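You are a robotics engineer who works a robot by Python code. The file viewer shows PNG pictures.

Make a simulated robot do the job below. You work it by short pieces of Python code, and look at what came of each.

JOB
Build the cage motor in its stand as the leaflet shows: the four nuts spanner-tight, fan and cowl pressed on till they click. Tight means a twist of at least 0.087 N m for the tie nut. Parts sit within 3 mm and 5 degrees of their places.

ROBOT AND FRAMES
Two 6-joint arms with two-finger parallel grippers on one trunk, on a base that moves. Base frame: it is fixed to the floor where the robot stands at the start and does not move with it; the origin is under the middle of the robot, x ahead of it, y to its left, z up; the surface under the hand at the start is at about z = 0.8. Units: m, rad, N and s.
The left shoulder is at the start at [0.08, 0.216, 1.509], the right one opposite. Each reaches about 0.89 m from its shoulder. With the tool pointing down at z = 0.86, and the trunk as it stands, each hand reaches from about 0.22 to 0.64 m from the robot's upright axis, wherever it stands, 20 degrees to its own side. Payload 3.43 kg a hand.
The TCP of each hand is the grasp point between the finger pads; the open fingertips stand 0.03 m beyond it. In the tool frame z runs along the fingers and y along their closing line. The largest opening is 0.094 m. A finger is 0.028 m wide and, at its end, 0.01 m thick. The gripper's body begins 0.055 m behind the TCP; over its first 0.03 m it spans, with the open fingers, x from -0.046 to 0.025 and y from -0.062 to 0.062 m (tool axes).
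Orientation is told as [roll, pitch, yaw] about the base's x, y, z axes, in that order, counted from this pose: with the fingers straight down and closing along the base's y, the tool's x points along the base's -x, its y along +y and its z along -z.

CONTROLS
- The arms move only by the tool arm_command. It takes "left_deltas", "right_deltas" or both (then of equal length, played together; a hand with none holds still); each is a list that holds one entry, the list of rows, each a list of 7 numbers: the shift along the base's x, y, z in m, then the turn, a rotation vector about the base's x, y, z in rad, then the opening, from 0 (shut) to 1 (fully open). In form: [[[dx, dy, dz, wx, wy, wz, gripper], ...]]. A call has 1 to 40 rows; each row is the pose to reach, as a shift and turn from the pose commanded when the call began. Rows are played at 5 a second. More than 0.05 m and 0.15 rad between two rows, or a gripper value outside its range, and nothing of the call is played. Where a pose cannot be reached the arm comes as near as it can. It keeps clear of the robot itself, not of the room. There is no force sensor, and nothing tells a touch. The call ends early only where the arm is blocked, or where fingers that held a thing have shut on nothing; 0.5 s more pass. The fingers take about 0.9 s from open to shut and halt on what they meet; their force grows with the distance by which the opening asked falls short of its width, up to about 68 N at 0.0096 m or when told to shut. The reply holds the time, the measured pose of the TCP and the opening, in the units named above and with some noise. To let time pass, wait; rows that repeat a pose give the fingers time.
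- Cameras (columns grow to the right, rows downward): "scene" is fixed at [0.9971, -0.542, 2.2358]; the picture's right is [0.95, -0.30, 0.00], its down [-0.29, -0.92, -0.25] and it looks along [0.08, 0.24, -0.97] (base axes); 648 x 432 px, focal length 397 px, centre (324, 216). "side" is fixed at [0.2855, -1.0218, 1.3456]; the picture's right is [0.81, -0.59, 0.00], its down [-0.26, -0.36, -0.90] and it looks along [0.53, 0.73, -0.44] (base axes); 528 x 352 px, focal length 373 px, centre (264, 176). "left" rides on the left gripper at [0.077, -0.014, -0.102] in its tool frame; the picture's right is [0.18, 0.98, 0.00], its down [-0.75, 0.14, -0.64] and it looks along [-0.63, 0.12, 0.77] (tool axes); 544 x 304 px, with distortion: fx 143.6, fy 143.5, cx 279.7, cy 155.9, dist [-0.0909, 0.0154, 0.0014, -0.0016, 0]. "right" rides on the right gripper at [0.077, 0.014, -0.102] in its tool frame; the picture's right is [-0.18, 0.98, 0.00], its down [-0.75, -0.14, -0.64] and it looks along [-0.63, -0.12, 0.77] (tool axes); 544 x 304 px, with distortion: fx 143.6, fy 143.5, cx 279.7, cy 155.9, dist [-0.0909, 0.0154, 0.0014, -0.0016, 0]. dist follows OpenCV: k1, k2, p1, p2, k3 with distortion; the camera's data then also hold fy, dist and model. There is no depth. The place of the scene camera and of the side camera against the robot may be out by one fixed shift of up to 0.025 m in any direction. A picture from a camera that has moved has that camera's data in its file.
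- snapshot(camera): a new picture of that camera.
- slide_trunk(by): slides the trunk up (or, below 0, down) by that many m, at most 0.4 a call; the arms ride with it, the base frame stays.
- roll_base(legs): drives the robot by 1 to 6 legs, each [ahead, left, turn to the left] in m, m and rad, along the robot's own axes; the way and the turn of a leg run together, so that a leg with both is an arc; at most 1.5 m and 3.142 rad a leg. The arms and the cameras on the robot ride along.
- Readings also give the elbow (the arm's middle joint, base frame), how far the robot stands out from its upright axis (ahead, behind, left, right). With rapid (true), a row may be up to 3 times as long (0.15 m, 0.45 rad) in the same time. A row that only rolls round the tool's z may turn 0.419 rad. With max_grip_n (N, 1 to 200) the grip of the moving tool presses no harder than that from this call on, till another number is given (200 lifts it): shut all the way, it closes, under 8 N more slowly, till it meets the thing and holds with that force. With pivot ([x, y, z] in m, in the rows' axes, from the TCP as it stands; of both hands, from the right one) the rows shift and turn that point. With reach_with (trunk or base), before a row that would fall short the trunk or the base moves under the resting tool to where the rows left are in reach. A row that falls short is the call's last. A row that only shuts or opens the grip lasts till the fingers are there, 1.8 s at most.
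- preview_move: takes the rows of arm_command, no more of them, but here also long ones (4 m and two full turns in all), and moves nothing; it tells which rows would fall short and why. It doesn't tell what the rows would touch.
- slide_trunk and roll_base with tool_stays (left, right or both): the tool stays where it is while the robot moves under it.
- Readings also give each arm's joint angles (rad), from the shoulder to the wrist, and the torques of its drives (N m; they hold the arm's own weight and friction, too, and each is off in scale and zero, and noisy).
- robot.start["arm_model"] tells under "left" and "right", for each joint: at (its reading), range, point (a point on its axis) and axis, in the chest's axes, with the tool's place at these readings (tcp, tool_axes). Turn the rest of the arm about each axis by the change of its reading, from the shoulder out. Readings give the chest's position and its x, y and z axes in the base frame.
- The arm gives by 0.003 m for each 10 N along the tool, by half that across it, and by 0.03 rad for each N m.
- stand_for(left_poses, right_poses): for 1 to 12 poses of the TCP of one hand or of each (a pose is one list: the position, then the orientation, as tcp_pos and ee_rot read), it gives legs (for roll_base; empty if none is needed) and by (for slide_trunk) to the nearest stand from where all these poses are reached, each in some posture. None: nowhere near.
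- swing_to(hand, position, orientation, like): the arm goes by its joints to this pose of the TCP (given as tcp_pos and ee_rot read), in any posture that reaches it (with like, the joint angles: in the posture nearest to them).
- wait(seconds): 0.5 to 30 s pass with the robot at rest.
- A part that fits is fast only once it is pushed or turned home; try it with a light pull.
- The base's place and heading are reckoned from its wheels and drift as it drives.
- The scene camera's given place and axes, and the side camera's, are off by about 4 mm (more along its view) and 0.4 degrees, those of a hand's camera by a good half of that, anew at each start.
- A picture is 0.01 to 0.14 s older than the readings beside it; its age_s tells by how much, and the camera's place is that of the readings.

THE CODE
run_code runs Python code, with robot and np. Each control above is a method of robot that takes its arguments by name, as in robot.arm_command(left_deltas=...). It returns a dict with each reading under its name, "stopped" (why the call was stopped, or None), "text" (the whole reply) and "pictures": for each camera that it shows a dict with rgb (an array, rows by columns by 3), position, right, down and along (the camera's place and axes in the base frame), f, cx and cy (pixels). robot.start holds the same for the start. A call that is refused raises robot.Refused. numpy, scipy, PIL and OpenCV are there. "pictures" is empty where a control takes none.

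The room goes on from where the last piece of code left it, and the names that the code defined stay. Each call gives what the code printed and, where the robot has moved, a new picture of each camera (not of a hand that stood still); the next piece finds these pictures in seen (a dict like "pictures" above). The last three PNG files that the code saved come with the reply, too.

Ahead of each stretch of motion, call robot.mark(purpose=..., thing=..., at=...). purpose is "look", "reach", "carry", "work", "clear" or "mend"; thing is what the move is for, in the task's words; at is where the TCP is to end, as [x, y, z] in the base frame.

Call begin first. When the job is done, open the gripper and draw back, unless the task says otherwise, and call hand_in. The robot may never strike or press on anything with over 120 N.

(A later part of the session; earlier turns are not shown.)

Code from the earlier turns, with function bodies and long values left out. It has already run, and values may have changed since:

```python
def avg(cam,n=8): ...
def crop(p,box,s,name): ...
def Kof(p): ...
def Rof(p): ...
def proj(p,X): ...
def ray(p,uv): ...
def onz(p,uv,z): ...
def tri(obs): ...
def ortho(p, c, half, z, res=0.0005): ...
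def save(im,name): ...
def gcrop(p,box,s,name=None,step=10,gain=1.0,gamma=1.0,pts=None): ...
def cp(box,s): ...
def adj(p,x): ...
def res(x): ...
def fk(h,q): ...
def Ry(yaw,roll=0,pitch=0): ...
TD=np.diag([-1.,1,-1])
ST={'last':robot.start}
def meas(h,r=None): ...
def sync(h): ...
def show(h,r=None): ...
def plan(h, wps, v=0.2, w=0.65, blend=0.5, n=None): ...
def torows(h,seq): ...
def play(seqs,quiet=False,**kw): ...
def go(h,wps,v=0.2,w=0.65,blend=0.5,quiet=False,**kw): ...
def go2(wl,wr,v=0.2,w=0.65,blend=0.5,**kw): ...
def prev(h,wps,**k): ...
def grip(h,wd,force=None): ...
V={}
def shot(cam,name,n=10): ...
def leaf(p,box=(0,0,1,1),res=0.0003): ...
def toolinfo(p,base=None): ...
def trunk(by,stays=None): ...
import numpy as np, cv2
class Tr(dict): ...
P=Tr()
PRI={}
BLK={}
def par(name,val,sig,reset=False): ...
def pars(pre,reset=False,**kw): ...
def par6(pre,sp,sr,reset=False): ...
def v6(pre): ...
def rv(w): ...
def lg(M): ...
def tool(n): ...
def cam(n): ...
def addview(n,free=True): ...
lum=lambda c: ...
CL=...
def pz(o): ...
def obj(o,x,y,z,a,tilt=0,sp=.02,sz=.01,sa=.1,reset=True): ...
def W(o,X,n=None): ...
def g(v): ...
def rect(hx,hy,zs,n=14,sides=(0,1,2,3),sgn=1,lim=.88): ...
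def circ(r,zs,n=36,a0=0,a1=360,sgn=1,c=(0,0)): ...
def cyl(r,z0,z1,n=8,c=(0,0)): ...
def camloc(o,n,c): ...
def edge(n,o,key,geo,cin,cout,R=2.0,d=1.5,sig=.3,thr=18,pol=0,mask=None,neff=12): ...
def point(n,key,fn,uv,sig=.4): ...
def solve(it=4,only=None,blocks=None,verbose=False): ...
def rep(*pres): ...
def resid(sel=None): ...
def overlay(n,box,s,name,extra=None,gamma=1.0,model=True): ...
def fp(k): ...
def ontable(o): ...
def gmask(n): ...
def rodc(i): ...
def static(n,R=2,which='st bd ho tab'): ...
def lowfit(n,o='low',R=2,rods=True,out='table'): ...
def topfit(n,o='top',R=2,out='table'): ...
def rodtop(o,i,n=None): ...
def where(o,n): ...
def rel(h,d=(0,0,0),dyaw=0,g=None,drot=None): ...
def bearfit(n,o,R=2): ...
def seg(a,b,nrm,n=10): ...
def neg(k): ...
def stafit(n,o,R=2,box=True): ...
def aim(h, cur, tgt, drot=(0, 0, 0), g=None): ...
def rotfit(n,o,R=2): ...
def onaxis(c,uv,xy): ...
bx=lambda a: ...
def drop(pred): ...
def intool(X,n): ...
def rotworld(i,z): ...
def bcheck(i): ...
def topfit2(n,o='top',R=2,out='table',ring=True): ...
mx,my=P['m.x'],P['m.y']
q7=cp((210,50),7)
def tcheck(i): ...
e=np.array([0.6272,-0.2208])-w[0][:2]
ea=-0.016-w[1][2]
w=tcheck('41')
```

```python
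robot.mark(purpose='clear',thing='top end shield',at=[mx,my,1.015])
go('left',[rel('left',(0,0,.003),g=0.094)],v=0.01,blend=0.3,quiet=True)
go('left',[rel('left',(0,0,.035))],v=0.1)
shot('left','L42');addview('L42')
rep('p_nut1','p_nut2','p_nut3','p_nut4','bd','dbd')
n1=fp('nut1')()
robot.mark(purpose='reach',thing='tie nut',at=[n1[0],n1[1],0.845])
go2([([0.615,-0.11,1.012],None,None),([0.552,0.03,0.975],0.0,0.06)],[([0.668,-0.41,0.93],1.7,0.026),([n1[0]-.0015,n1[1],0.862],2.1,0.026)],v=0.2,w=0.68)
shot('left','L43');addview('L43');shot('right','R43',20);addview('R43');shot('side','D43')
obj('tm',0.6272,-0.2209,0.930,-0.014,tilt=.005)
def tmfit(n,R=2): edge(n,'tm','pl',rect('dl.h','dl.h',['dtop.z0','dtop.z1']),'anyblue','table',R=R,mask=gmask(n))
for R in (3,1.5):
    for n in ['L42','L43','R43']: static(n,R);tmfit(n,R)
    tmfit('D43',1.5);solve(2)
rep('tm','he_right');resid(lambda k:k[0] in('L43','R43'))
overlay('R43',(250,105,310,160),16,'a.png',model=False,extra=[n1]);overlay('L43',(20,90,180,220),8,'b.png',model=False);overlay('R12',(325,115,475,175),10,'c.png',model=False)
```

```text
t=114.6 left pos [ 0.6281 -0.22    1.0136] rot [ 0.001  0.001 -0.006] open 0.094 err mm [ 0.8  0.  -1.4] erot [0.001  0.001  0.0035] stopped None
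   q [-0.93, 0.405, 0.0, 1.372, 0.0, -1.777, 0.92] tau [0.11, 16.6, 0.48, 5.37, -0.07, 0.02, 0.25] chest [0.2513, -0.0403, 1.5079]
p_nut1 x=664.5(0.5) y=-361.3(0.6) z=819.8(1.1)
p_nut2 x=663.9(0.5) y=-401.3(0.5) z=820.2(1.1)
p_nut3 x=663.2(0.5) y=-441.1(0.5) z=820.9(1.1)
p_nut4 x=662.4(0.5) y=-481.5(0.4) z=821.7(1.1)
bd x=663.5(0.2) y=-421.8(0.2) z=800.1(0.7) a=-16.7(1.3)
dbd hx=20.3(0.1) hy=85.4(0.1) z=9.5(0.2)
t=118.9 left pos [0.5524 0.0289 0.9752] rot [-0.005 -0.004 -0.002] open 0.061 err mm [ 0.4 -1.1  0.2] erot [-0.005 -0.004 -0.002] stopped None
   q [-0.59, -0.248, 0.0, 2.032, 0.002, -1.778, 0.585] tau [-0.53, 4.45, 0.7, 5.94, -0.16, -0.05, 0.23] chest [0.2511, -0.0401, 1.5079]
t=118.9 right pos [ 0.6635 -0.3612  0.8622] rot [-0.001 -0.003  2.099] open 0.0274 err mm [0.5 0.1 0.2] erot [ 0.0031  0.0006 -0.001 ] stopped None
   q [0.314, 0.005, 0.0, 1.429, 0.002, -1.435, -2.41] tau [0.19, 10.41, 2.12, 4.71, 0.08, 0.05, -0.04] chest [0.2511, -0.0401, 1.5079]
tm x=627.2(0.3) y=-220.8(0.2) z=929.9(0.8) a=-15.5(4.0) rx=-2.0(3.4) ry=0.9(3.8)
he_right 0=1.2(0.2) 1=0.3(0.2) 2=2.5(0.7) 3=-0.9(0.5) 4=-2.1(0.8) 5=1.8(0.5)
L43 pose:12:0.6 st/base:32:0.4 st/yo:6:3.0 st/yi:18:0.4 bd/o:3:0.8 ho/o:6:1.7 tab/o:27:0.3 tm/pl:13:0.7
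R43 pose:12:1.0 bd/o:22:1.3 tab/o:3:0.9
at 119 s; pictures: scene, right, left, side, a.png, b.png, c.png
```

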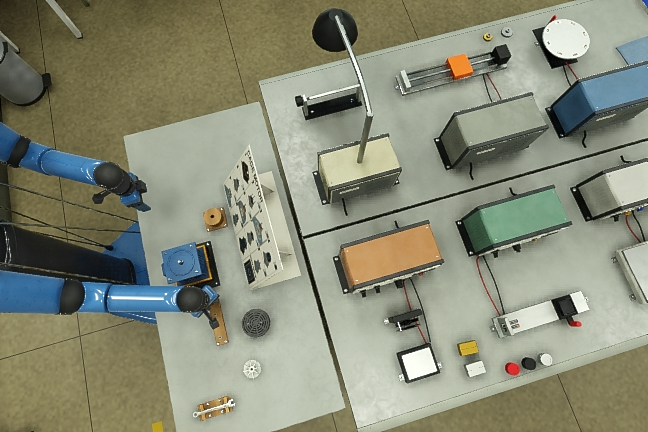

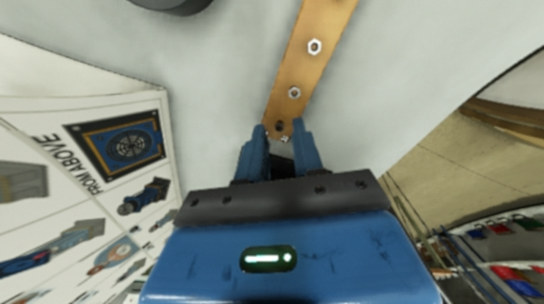

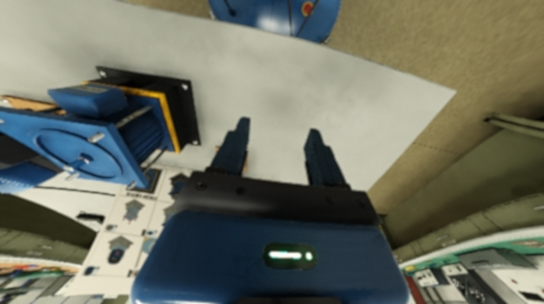

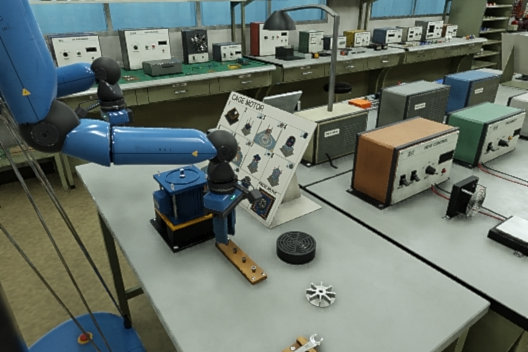

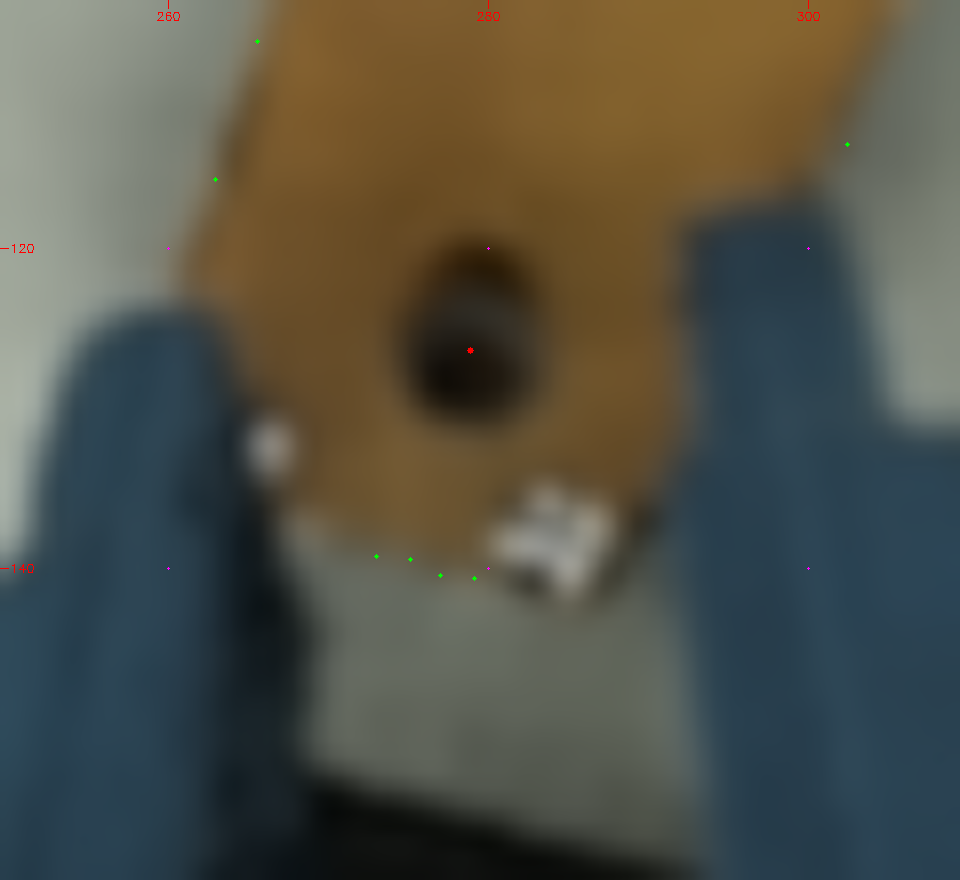

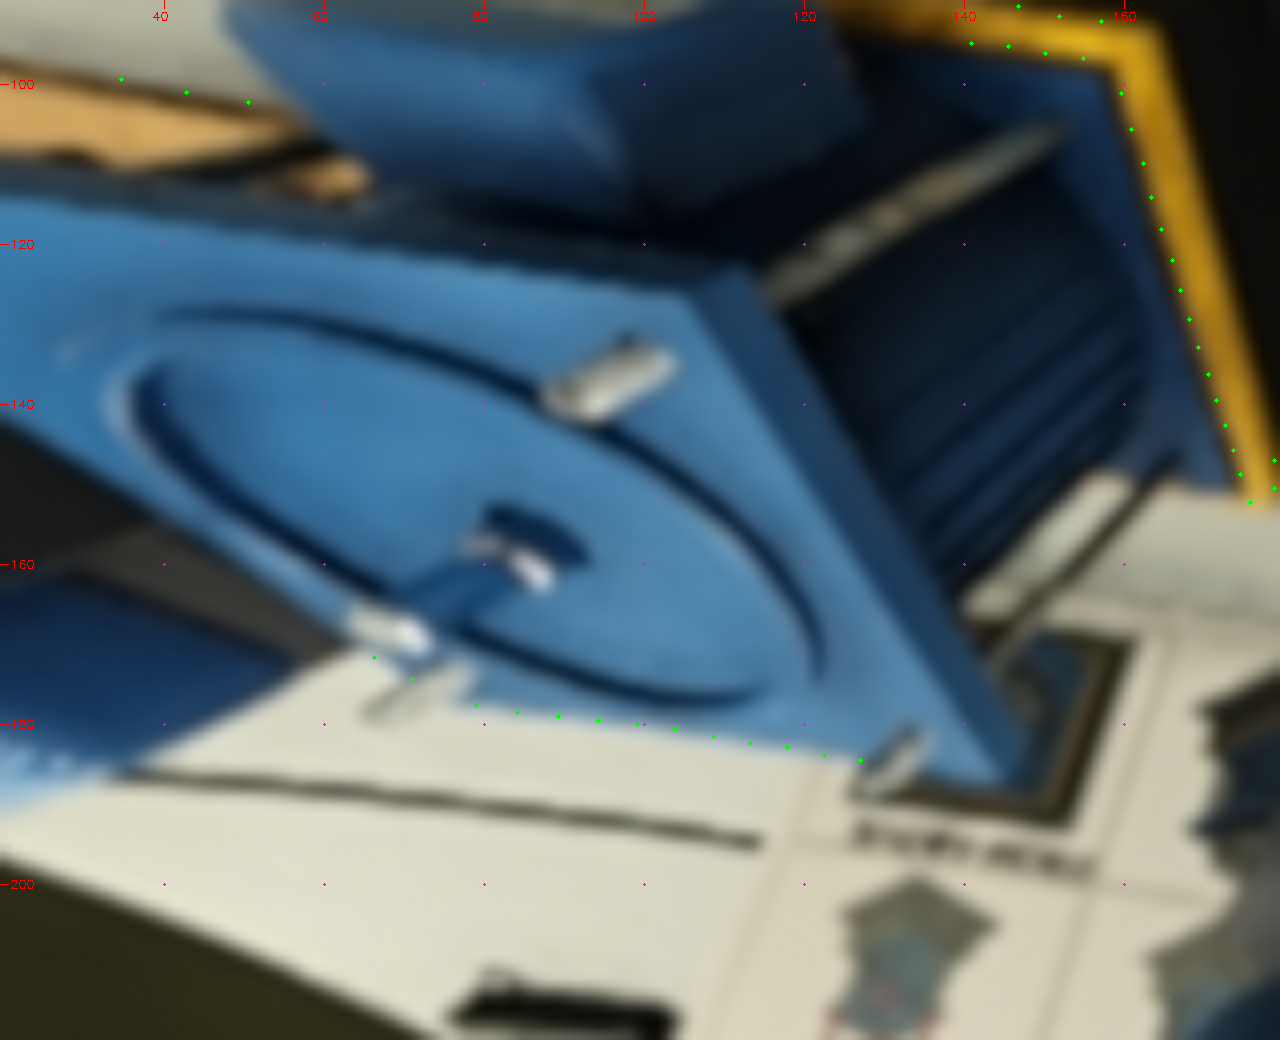

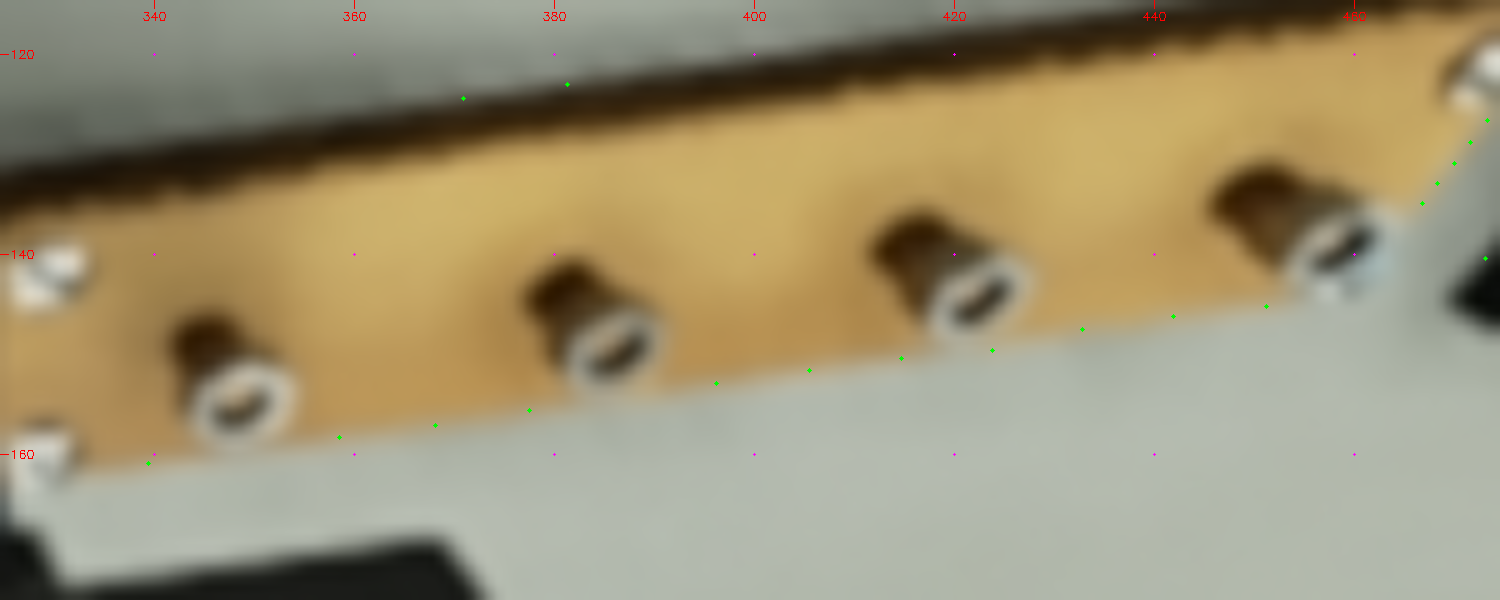

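```python
def hexg(af,zs,n=4,lim=.6):
    a=np.repeat(np.arange(6)*np.pi/3,n);N=np.c_[np.cos(a),np.sin(a),0*a];T=np.cross([0,0,1],N);s=np.tile(np.linspace(-lim,lim,n),6)[:,None]
    return lambda cc=None:([(N+T*s*np.tan(np.pi/6))*g(af)/2+[0,0,g(z)] for z in zs],T,N)
qq=cp((325,115),10)
for k,u in zip((4,3,2,1),[(242,405),(613,350),(978,297),(1342,247)]): point('R12',f'nut{k}',fp(f'nut{k}'),qq(*u),.3)
point('R43','nut2',fp('nut2'),(294,92.3),.4);point('R43','nut3',fp('nut3'),(314.2,46.7),.4)
solve(2);rep('p_nut1','p_nut2','p_nut3','p_nut4')
def tile(n,c,half=.011,res=.0001,gam=1,ov=None):
    im=np.clip(ortho(cam(n),c,half,c[2],res),0,255);im=((im/255)**gam*255).astype(np.uint8).copy();N=im.shape[0]
    cv2.putText(im,n,(2,12),0,.45,(255,0,0),1);cv2.circle(im,(N//2,N//2),1,(255,0,0),-1)
    if ov is not None:
        for X in ov: cv2.circle(im,(int(round(N/2-(X[1]-c[1])/res)),int(round(N/2-(X[0]-c[0])/res))),1,(0,255,0),-1)
    return im
save(np.vstack([np.hstack([tile(n,fp(f'nut{k}')()) for n in ['R43','R12','R11','R3','R1','R23']]) for k in (1,2,3,4)]),'a.png')
TLc=np.array([0.9525,0.0625,1.0647]);TRc=np.array([0.9455,-0.3589,1.0647]);BRc=np.array([0.7979,-0.3560,0.8023])
save(leaf(cam('R43'),(0.3,0.3,1,1),0.00022),'b.png')
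```

```text
p_nut1 x=664.3(0.5) y=-361.5(0.5) z=821.0(1.0)
p_nut2 x=663.7(0.3) y=-401.7(0.4) z=821.5(0.9)
p_nut3 x=663.0(0.4) y=-441.6(0.3) z=822.1(0.9)
p_nut4 x=662.4(0.4) y=-481.5(0.4) z=822.4(0.9)
at 119 s; pictures: a.png, b.png
```

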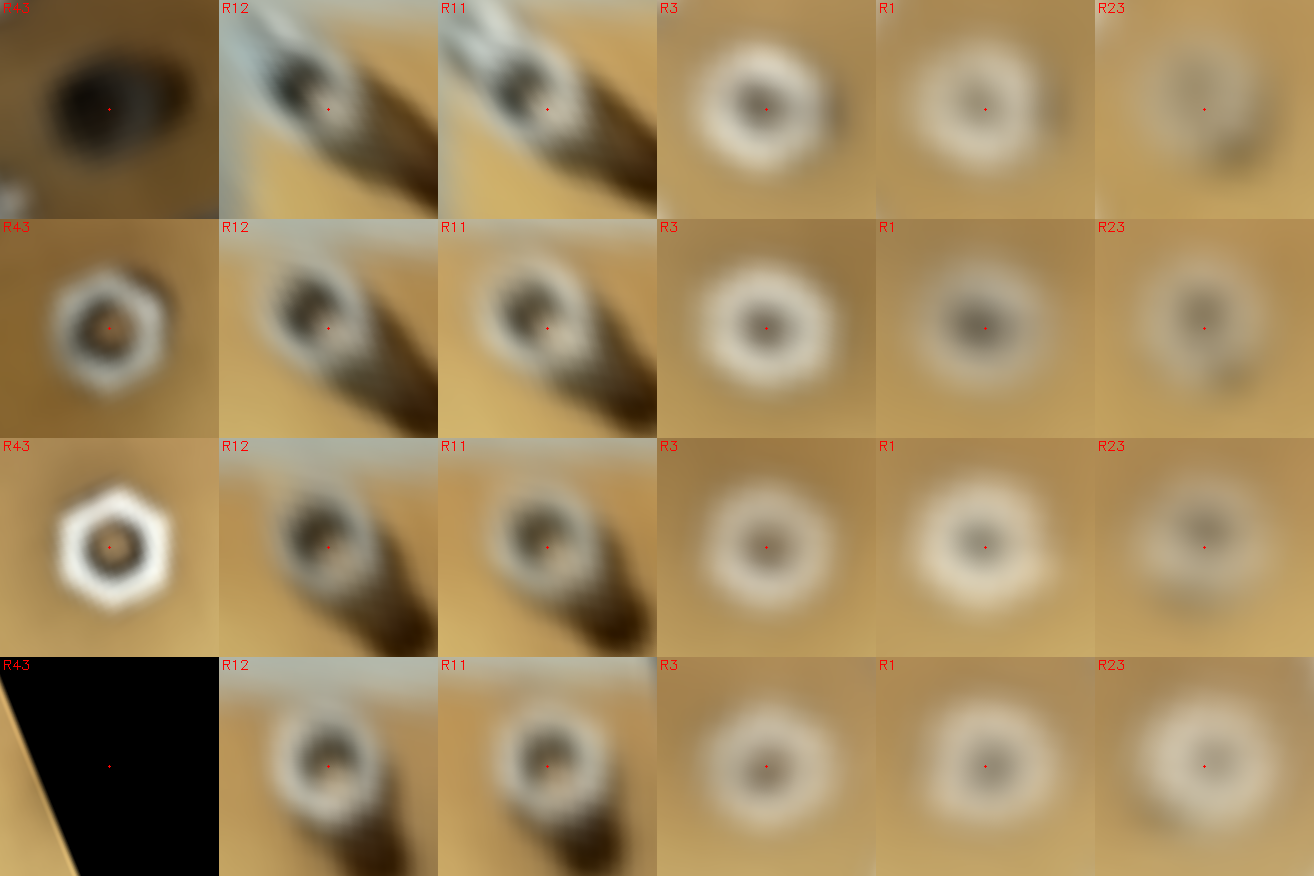

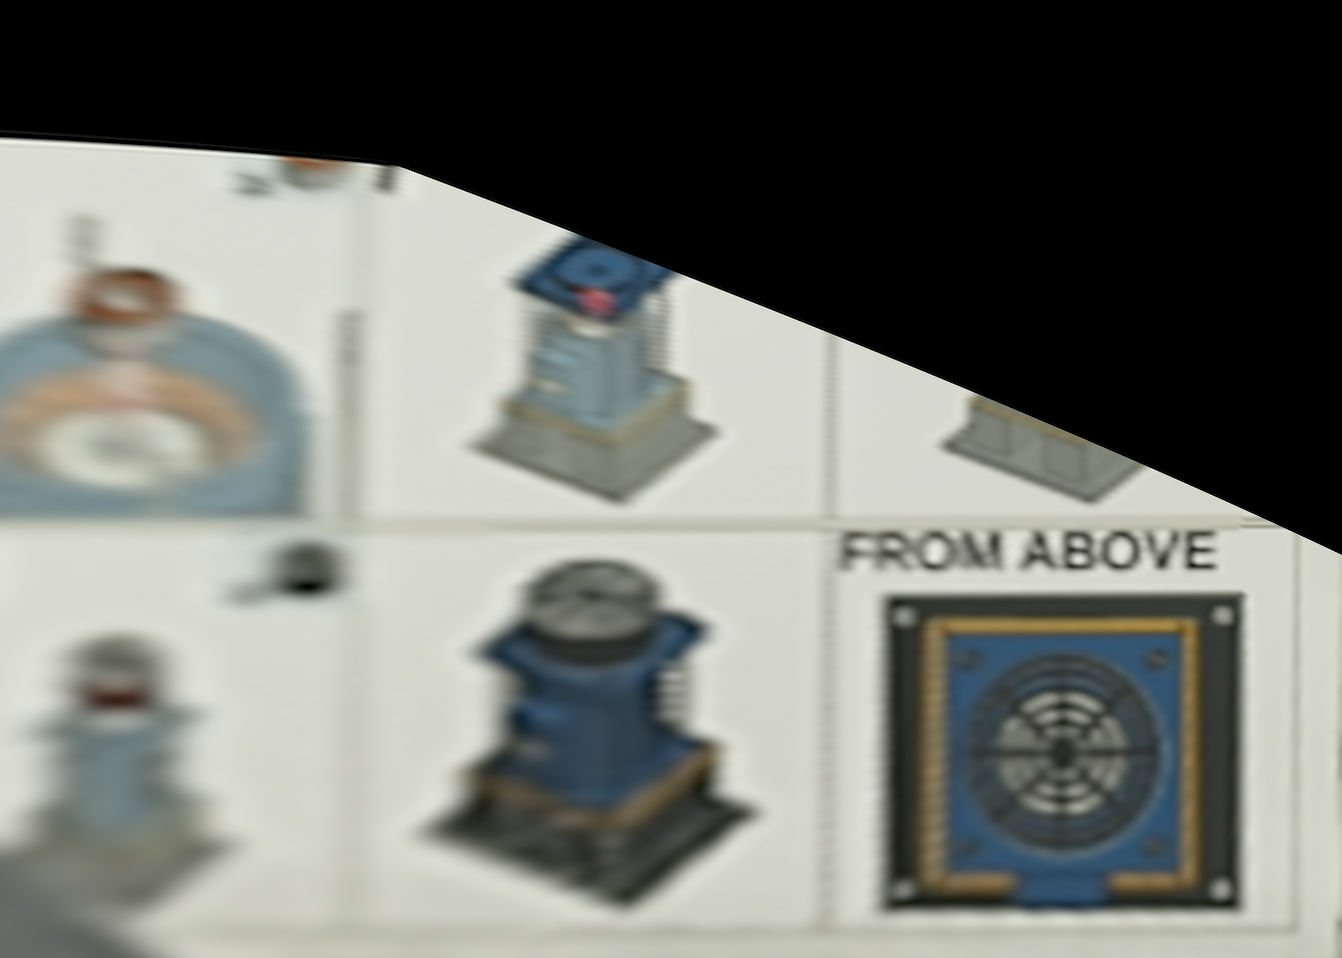

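```python
def hexpts(c,a,af=.01,n=6):
    return hexg(af,[0],n,1)()[0][0]@rv([0,0,a]).T+c
NP={k:W('bd',[0,0.06-0.04*(k-1),0.0225]) for k in (1,2,3,4)};print(NP)
ex=[np.vstack([hexpts(NP[k]+[0,0,dz],np.pi/2-.017) for k in (2,3)]) for dz in (0,-.006)]+[np.vstack([circ(.004,[-.013],24)()[0][0]+NP[k] for k in (2,3)])]
a=overlay('R12',(370,130,435,160),22,None,model=False,extra=ex,gamma=.6)
uv=proj(cam('R18'),NP[3]).astype(int);b=overlay('R18',(uv[0]-35,uv[1]-15,uv[0]+30,uv[1]+15),22,None,model=False,extra=ex,gamma=.6)
save(np.vstack([a,b]),'a.png')
def fingerpts(n,zt=.03):
    t,M=tool(n);o=V[n]['read'][V[n]['cam']+'_opening']/2
    X=np.vstack([rect(.014,.005,[zt],n=6,lim=1)()[0][0]+[0,s*(o+.005),0] for s in (1,-1)]);return X@M.T+t
a=overlay('R11',(235,105,325,160),14,None,model=False,extra=[fingerpts('R11')],gamma=.7)
b=overlay('L30',(235,105,325,160),14,None,model=False,extra=[fingerpts('L30')],gamma=.7)
save(np.vstack([a,b]),'b.png')
overlay('L38',(40,100,160,200),10,'c.png',model=False,extra=[fingerpts('R38')],gamma=.6)
```

```text
{1: array([ 0.6645, -0.3617,  0.8226]), 2: array([ 0.6638, -0.4017,  0.8226]), 3: array([ 0.6631, -0.4417,  0.8226]), 4: array([ 0.6625, -0.4817,  0.8226])}
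at 119 s; pictures: a.png, b.png, c.png
```

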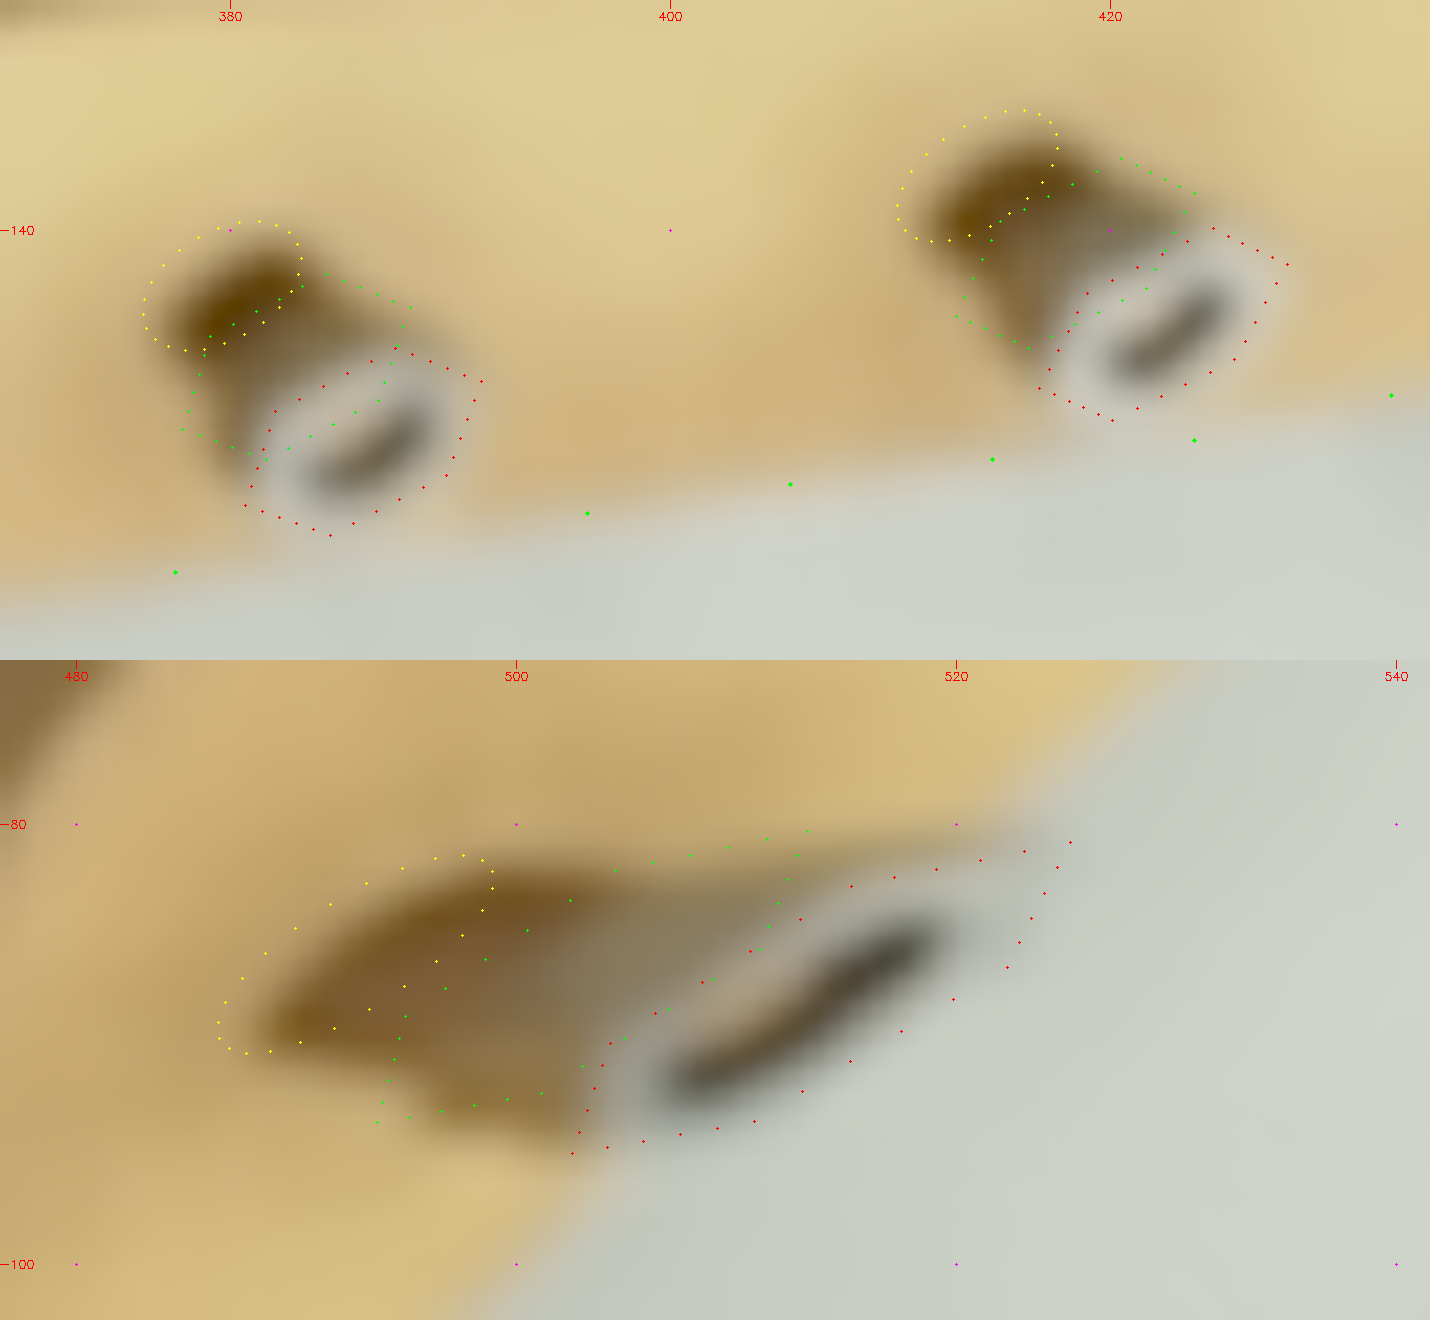

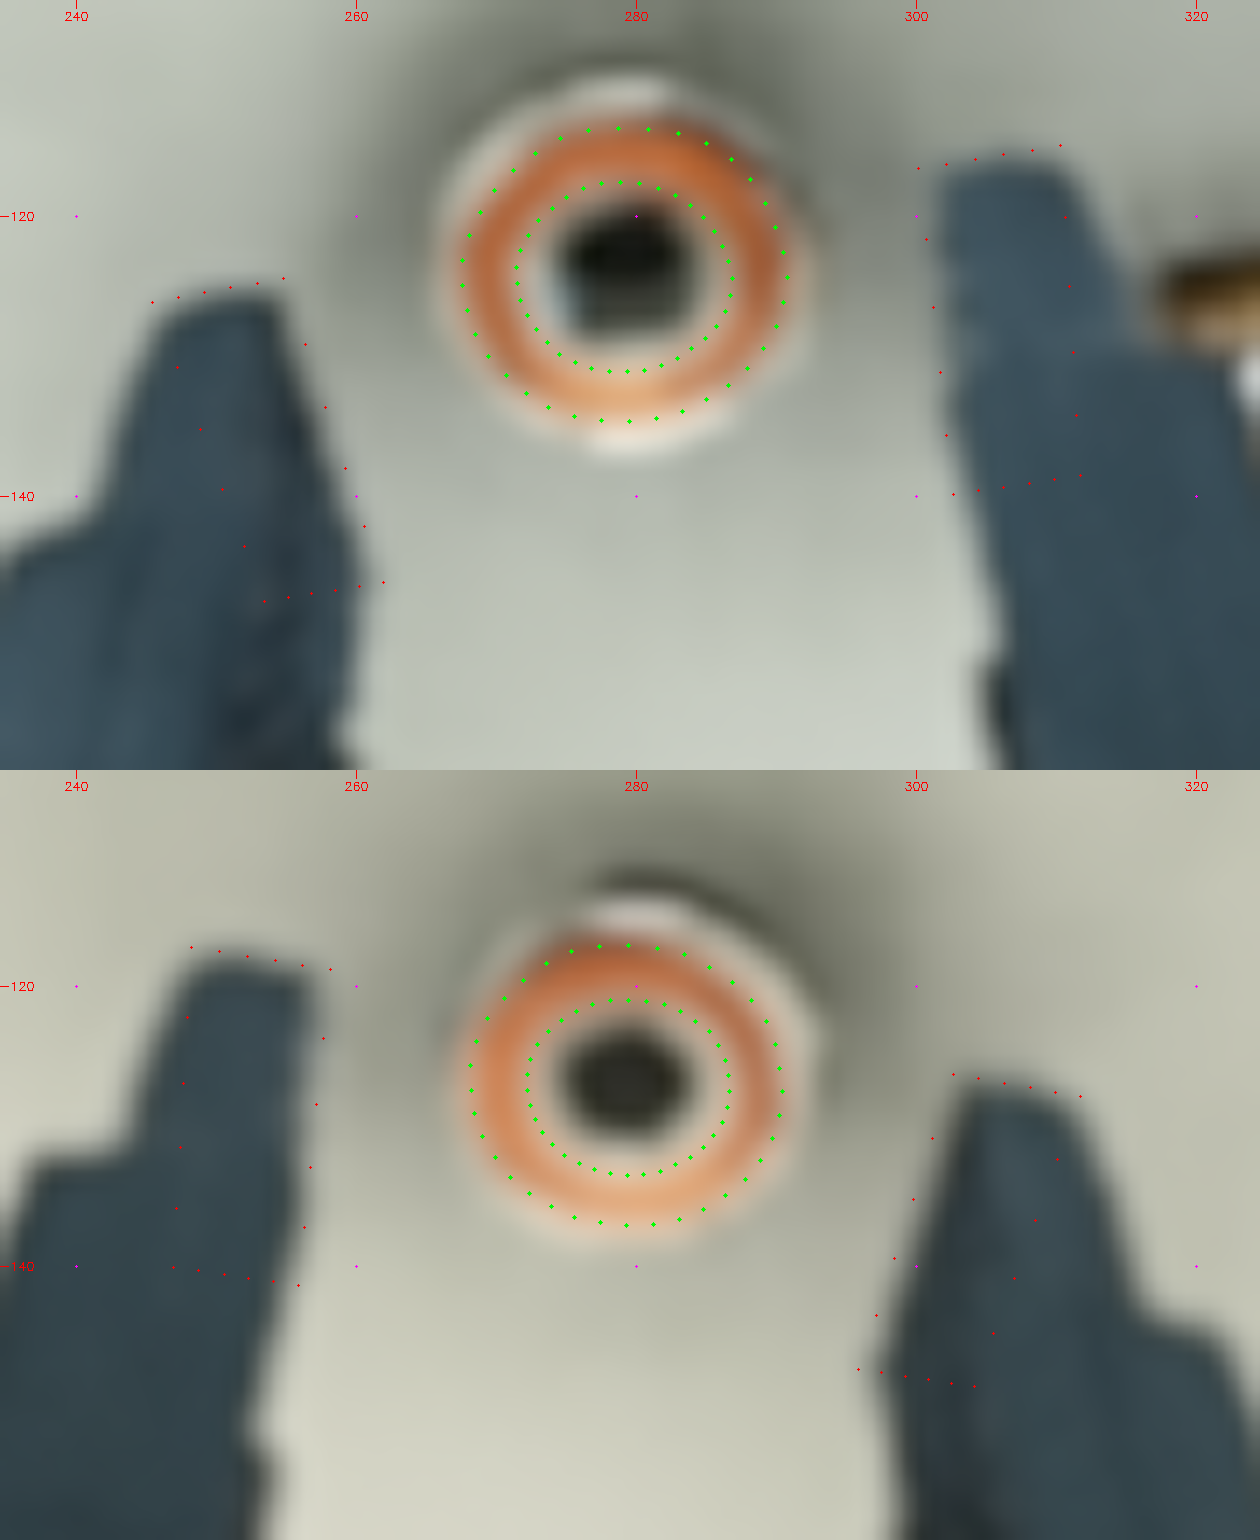

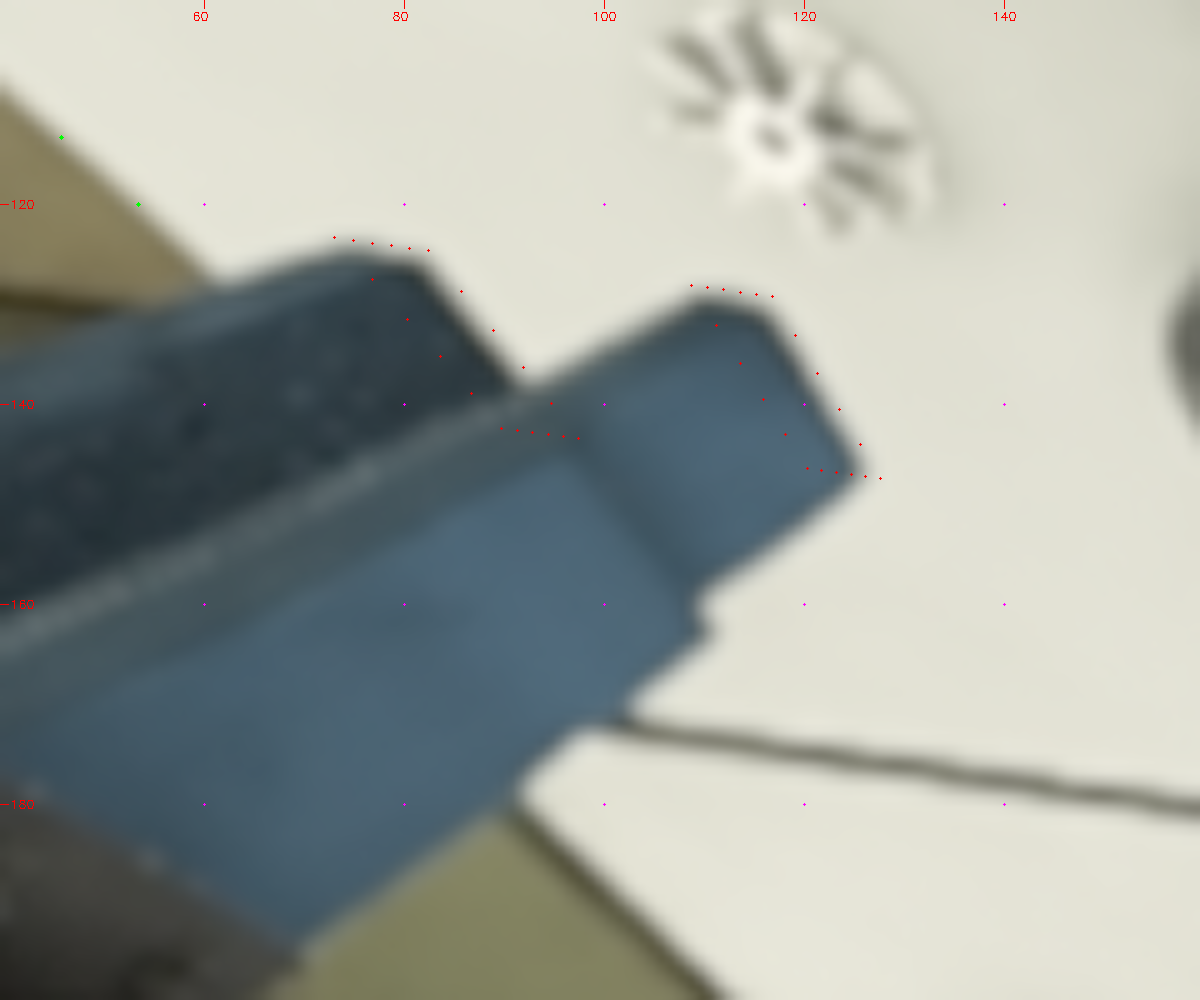

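```python
pars('dn',af=(.010,.0003),h=(.0052,.0003),top=(.0222,.001))
CL['metal']=lambda c:c[0]-c[2]<0.22*c[0]+6
CL['wood2']=lambda c:c[0]-c[2]>0.3*c[0]
for k in (1,2,3,4):
    obj(f'n{k}',*NP[k],np.pi/2-.017,sa=.03)
    BLK[('con',f'n{k}')]=(lambda k:lambda:(W(f'n{k}',[0,0,0])-W('bd',[0,0.06-0.04*(k-1),P['dn.top']]))/[.0002,.0002,.0001])(k)
    BLK[('con',f'n{k}p')]=(lambda k:lambda:(W(f'n{k}',[0,0,0])-fp(f'nut{k}')())/[.0005,.0005,.001])(k)
def nutfit(n,o,R=1.5,cout='wood2',cin='metal',mask=True):
    return edge(n,o,'hex',hexg('dn.af',[0,neg('dn.h')]),cin,cout,R=R,mask=gmask(n) if mask else None,d=1.3)
for R in (2,1.5):
    for k in (1,2,3): nutfit('R43',f'n{k}',R)
    solve(2)
rep('n1','n2','n3','dn','he_right','v_R43');resid(lambda k:k[0]=='R43');t,M=tool('R43');print(t,lg(M@TD),intool(W('n1',[0,0,0]),'R43'))
overlay('R43',(250,30,330,150),10,'a.png')
```

```text
n1 x=664.5(0.2) y=-361.5(0.2) z=823.6(0.8) a=1553.6(29.8)
n2 x=663.7(0.2) y=-401.5(0.2) z=823.5(0.8) a=1554.7(28.1)
n3 x=663.0(0.2) y=-442.0(0.2) z=823.5(0.8) a=1549.2(26.6)
dn af=9.8(0.1) h=4.7(0.3) top=23.4(0.4)
he_right 0=1.2(0.2) 1=0.2(0.2) 2=2.6(0.7) 3=-1.0(0.5) 4=-2.1(0.8) 5=1.8(0.5)
v_R43 0=0.3(0.3) 1=-0.1(0.3) 2=-0.1(0.3) 3=-0.4(0.7) 4=-1.7(0.7) 5=1.3(0.7)
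R43 pose:12:0.8 bd/o:22:1.0 tab/o:3:2.4 pt/nut2:2:0.8 pt/nut3:2:0.6 n1/hex:6:3.7 n2/hex:24:1.5 n3/hex:24:0.8
[ 0.6638 -0.3613  0.8621] [ 0.0006 -0.0035  2.1003] [-0.0006 -0.0004 -0.0385]
at 119 s; pictures: a.png
```

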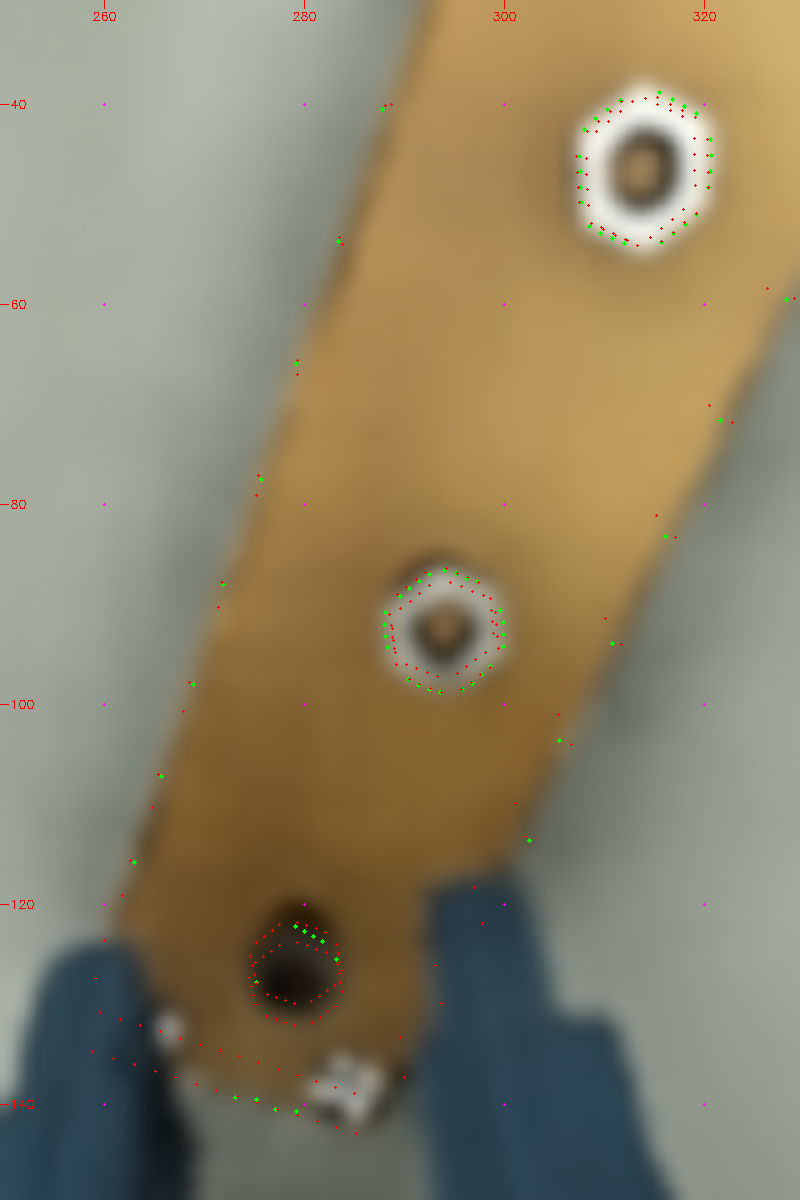

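```python
drop(lambda k:k==('R43','n1','hex'));PRI['dn.h']=(.005,.0001);PRI['dn.top']=(.023,.0003);solve(1)
def tip(n,z=.029):
    t,M=tool(n);return t+M[:,2]*z
def look(i,h='right',free=True,nf=8,extra=None,Rs=(3,1.5)):
    n=h[0].upper()+str(i);shot(h,n,nf);addview(n,free)
    for R in Rs:
        static(n,R)
        if extra: extra(n,R)
        solve(2,only=lambda a:a.startswith('v_'+n+'.'),blocks=lambda k:k[0]==n)
    return n
tg=W('n1',[0,0,-.0045])
go('right',[aim('right',tip('R43',.03),tg,(0,0,2.077-2.1),g=0.02)],v=0.04)
def nb(n,R):
    for k in (2,3,4): nutfit(n,f'n{k}',min(R,2))
look(44,extra=nb,nf=16);print(intool(W('n1',[0,0,0]),'R44'))
def held(n,z=-.0255,x=0,a=np.pi/2):
    t,M=tool(n);return np.vstack([hexpts(np.array([x,0,z+dz]),a) for dz in (0,-.005)])@(M@TD).T+t
overlay('R44',(255,110,305,155),20,'a.png',model=False,extra=[held('R44')],gamma=.55)
```

```text
t=120.3 right pos [ 0.6657 -0.3607  0.8486] rot [ 0.    -0.001  2.075] open 0.0195 err mm [2.2 1.2 0.1] erot [ 0.0009  0.0005 -0.002 ] stopped None
   q [0.312, 0.019, 0.0, 1.37, 0.0, -1.391, -2.384] tau [0.87, 10.62, 1.81, 4.98, 0.13, 0.01, -0.09] chest [0.2512, -0.0401, 1.5079]
[-0.0001  0.0005 -0.026 ]
at 120 s; pictures: scene, right, side, a.png
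```

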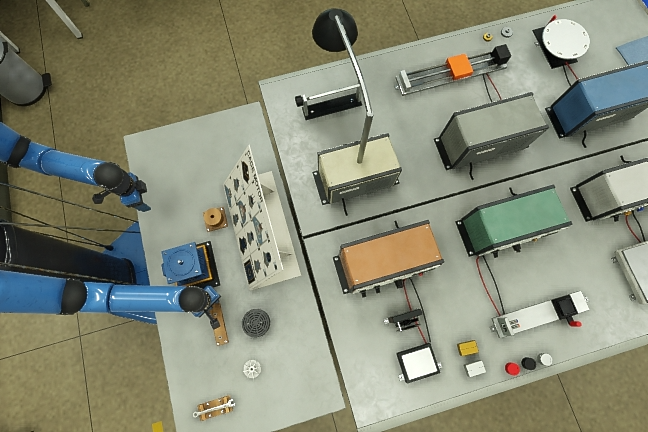

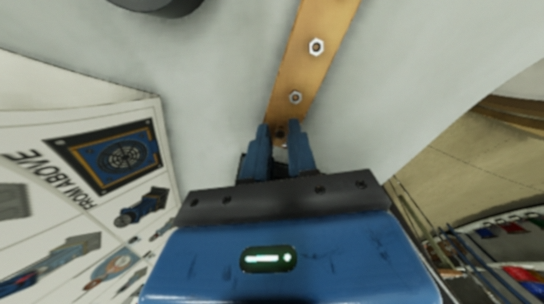

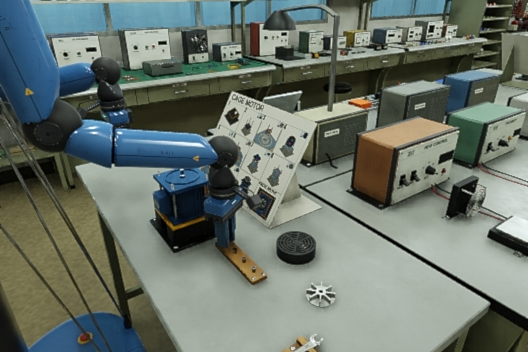

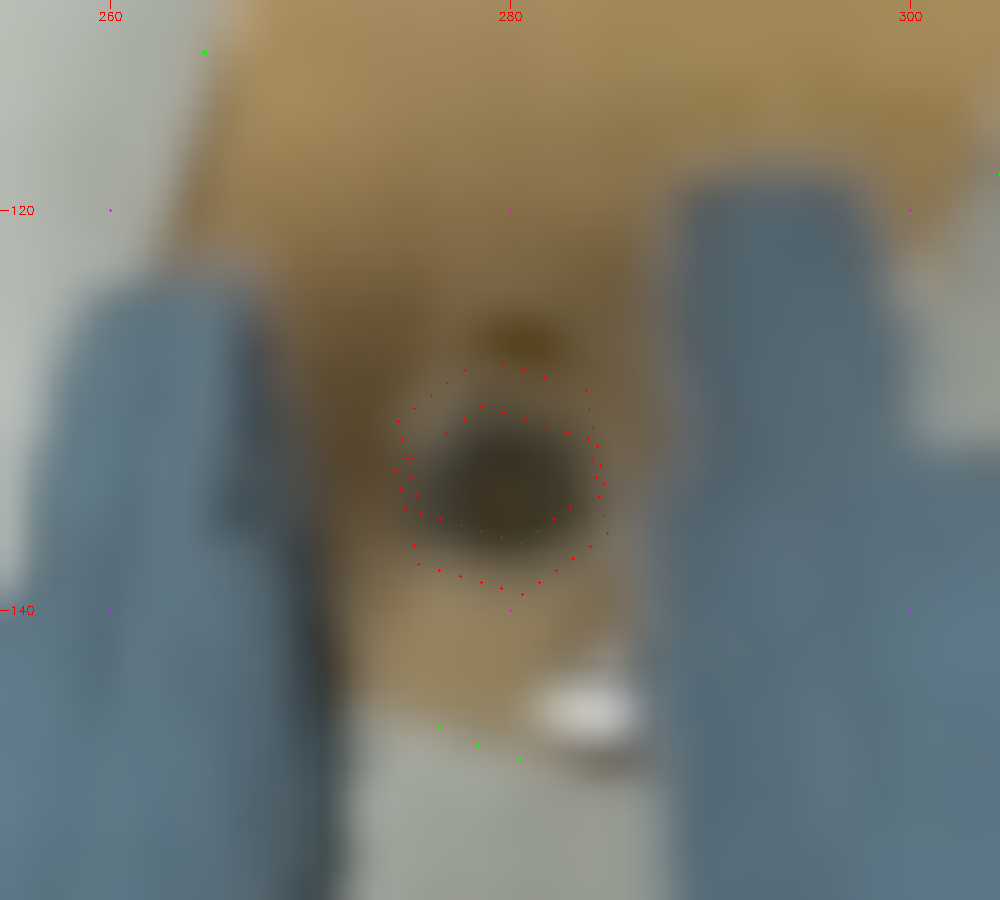

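```python
grip('right',0,12)
ROD={i:rodtop('m2',i)() for i in range(4)};print(ROD)
assert 0.0085<ST['last']['right_opening']<0.0115
r1=ROD[1];Y0=2.7
robot.mark(purpose='carry',thing='tie nut',at=[r1[0],r1[1],0.992])
go('right',[rel('right',(0,0,.03)),([0.665,-0.345,1.0],2.4,None),([0.645,-0.29,1.018],2.55,None),([r1[0]+.002,r1[1]-.008,1.018],Y0,None),([r1[0]-.001,r1[1],0.998],Y0,None)],v=0.17,blend=0.6)
look(45,extra=tmfit,nf=16);look(45,'left',extra=tmfit);shot('side','D45')
print(tip('R45',.031),lg(tool('R45')[1]@TD@rv([0,0,-Y0])));resid(lambda k:k[0]=='R45')
rodpts=lambda i:np.vstack([circ(.003,[z],16)()[0][0]+ROD[i] for z in (0,-.0118)])
overlay('R45',(255,105,305,150),20,'a.png',model=False,extra=[held('R45',-.026),rodpts(1)],gamma=.55);overlay('L45',(60,110,130,165),16,'b.png',model=False,extra=[held('R45',-.026),rodpts(1)],gamma=.7);overlay('D45',(135,145,185,185),20,'c.png',extra=[held('R45',-.026),rodpts(1)],gamma=.7)
```

```text
t=121.5 right pos [ 0.6658 -0.3607  0.8485] rot [ 0.002 -0.001  2.075] open 0.0091 err mm [2.3 1.2 0. ] erot [-0.0001  0.0022 -0.002 ] stopped None
   q [0.312, 0.019, 0.0, 1.368, 0.0, -1.391, -2.384] tau [0.67, 11.4, 1.84, 4.76, 0.16, -0.03, -0.1] chest [0.2511, -0.04, 1.5079]
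{0: array([ 0.6719, -0.1776,  0.9612]), 1: array([ 0.5839, -0.1762,  0.9612]), 2: array([ 0.5825, -0.2641,  0.9612]), 3: array([ 0.6704, -0.2656,  0.9612])}
t=124.8 right pos [ 0.5845 -0.1768  0.9981] rot [ 0.    -0.004  2.701] open 0.0091 err mm [ 1.6 -0.6  0.1] erot [0.0017 0.0036 0.001 ] stopped None
   q [-0.297, -0.241, 0.0, 2.101, 0.002, -1.864, -2.402] tau [1.01, 5.34, 1.8, 4.7, 0.25, 0.08, -0.05] chest [0.2511, -0.0401, 1.5079]
[ 0.5841 -0.1767  0.9675] [0.0019 0.0036 0.0014]
R45 pose:12:0.8 ho/o:38:0.5 tab/o:26:0.4 tm/pl:33:0.4
at 125 s; pictures: scene, right, side, a.png, b.png, c.png
```

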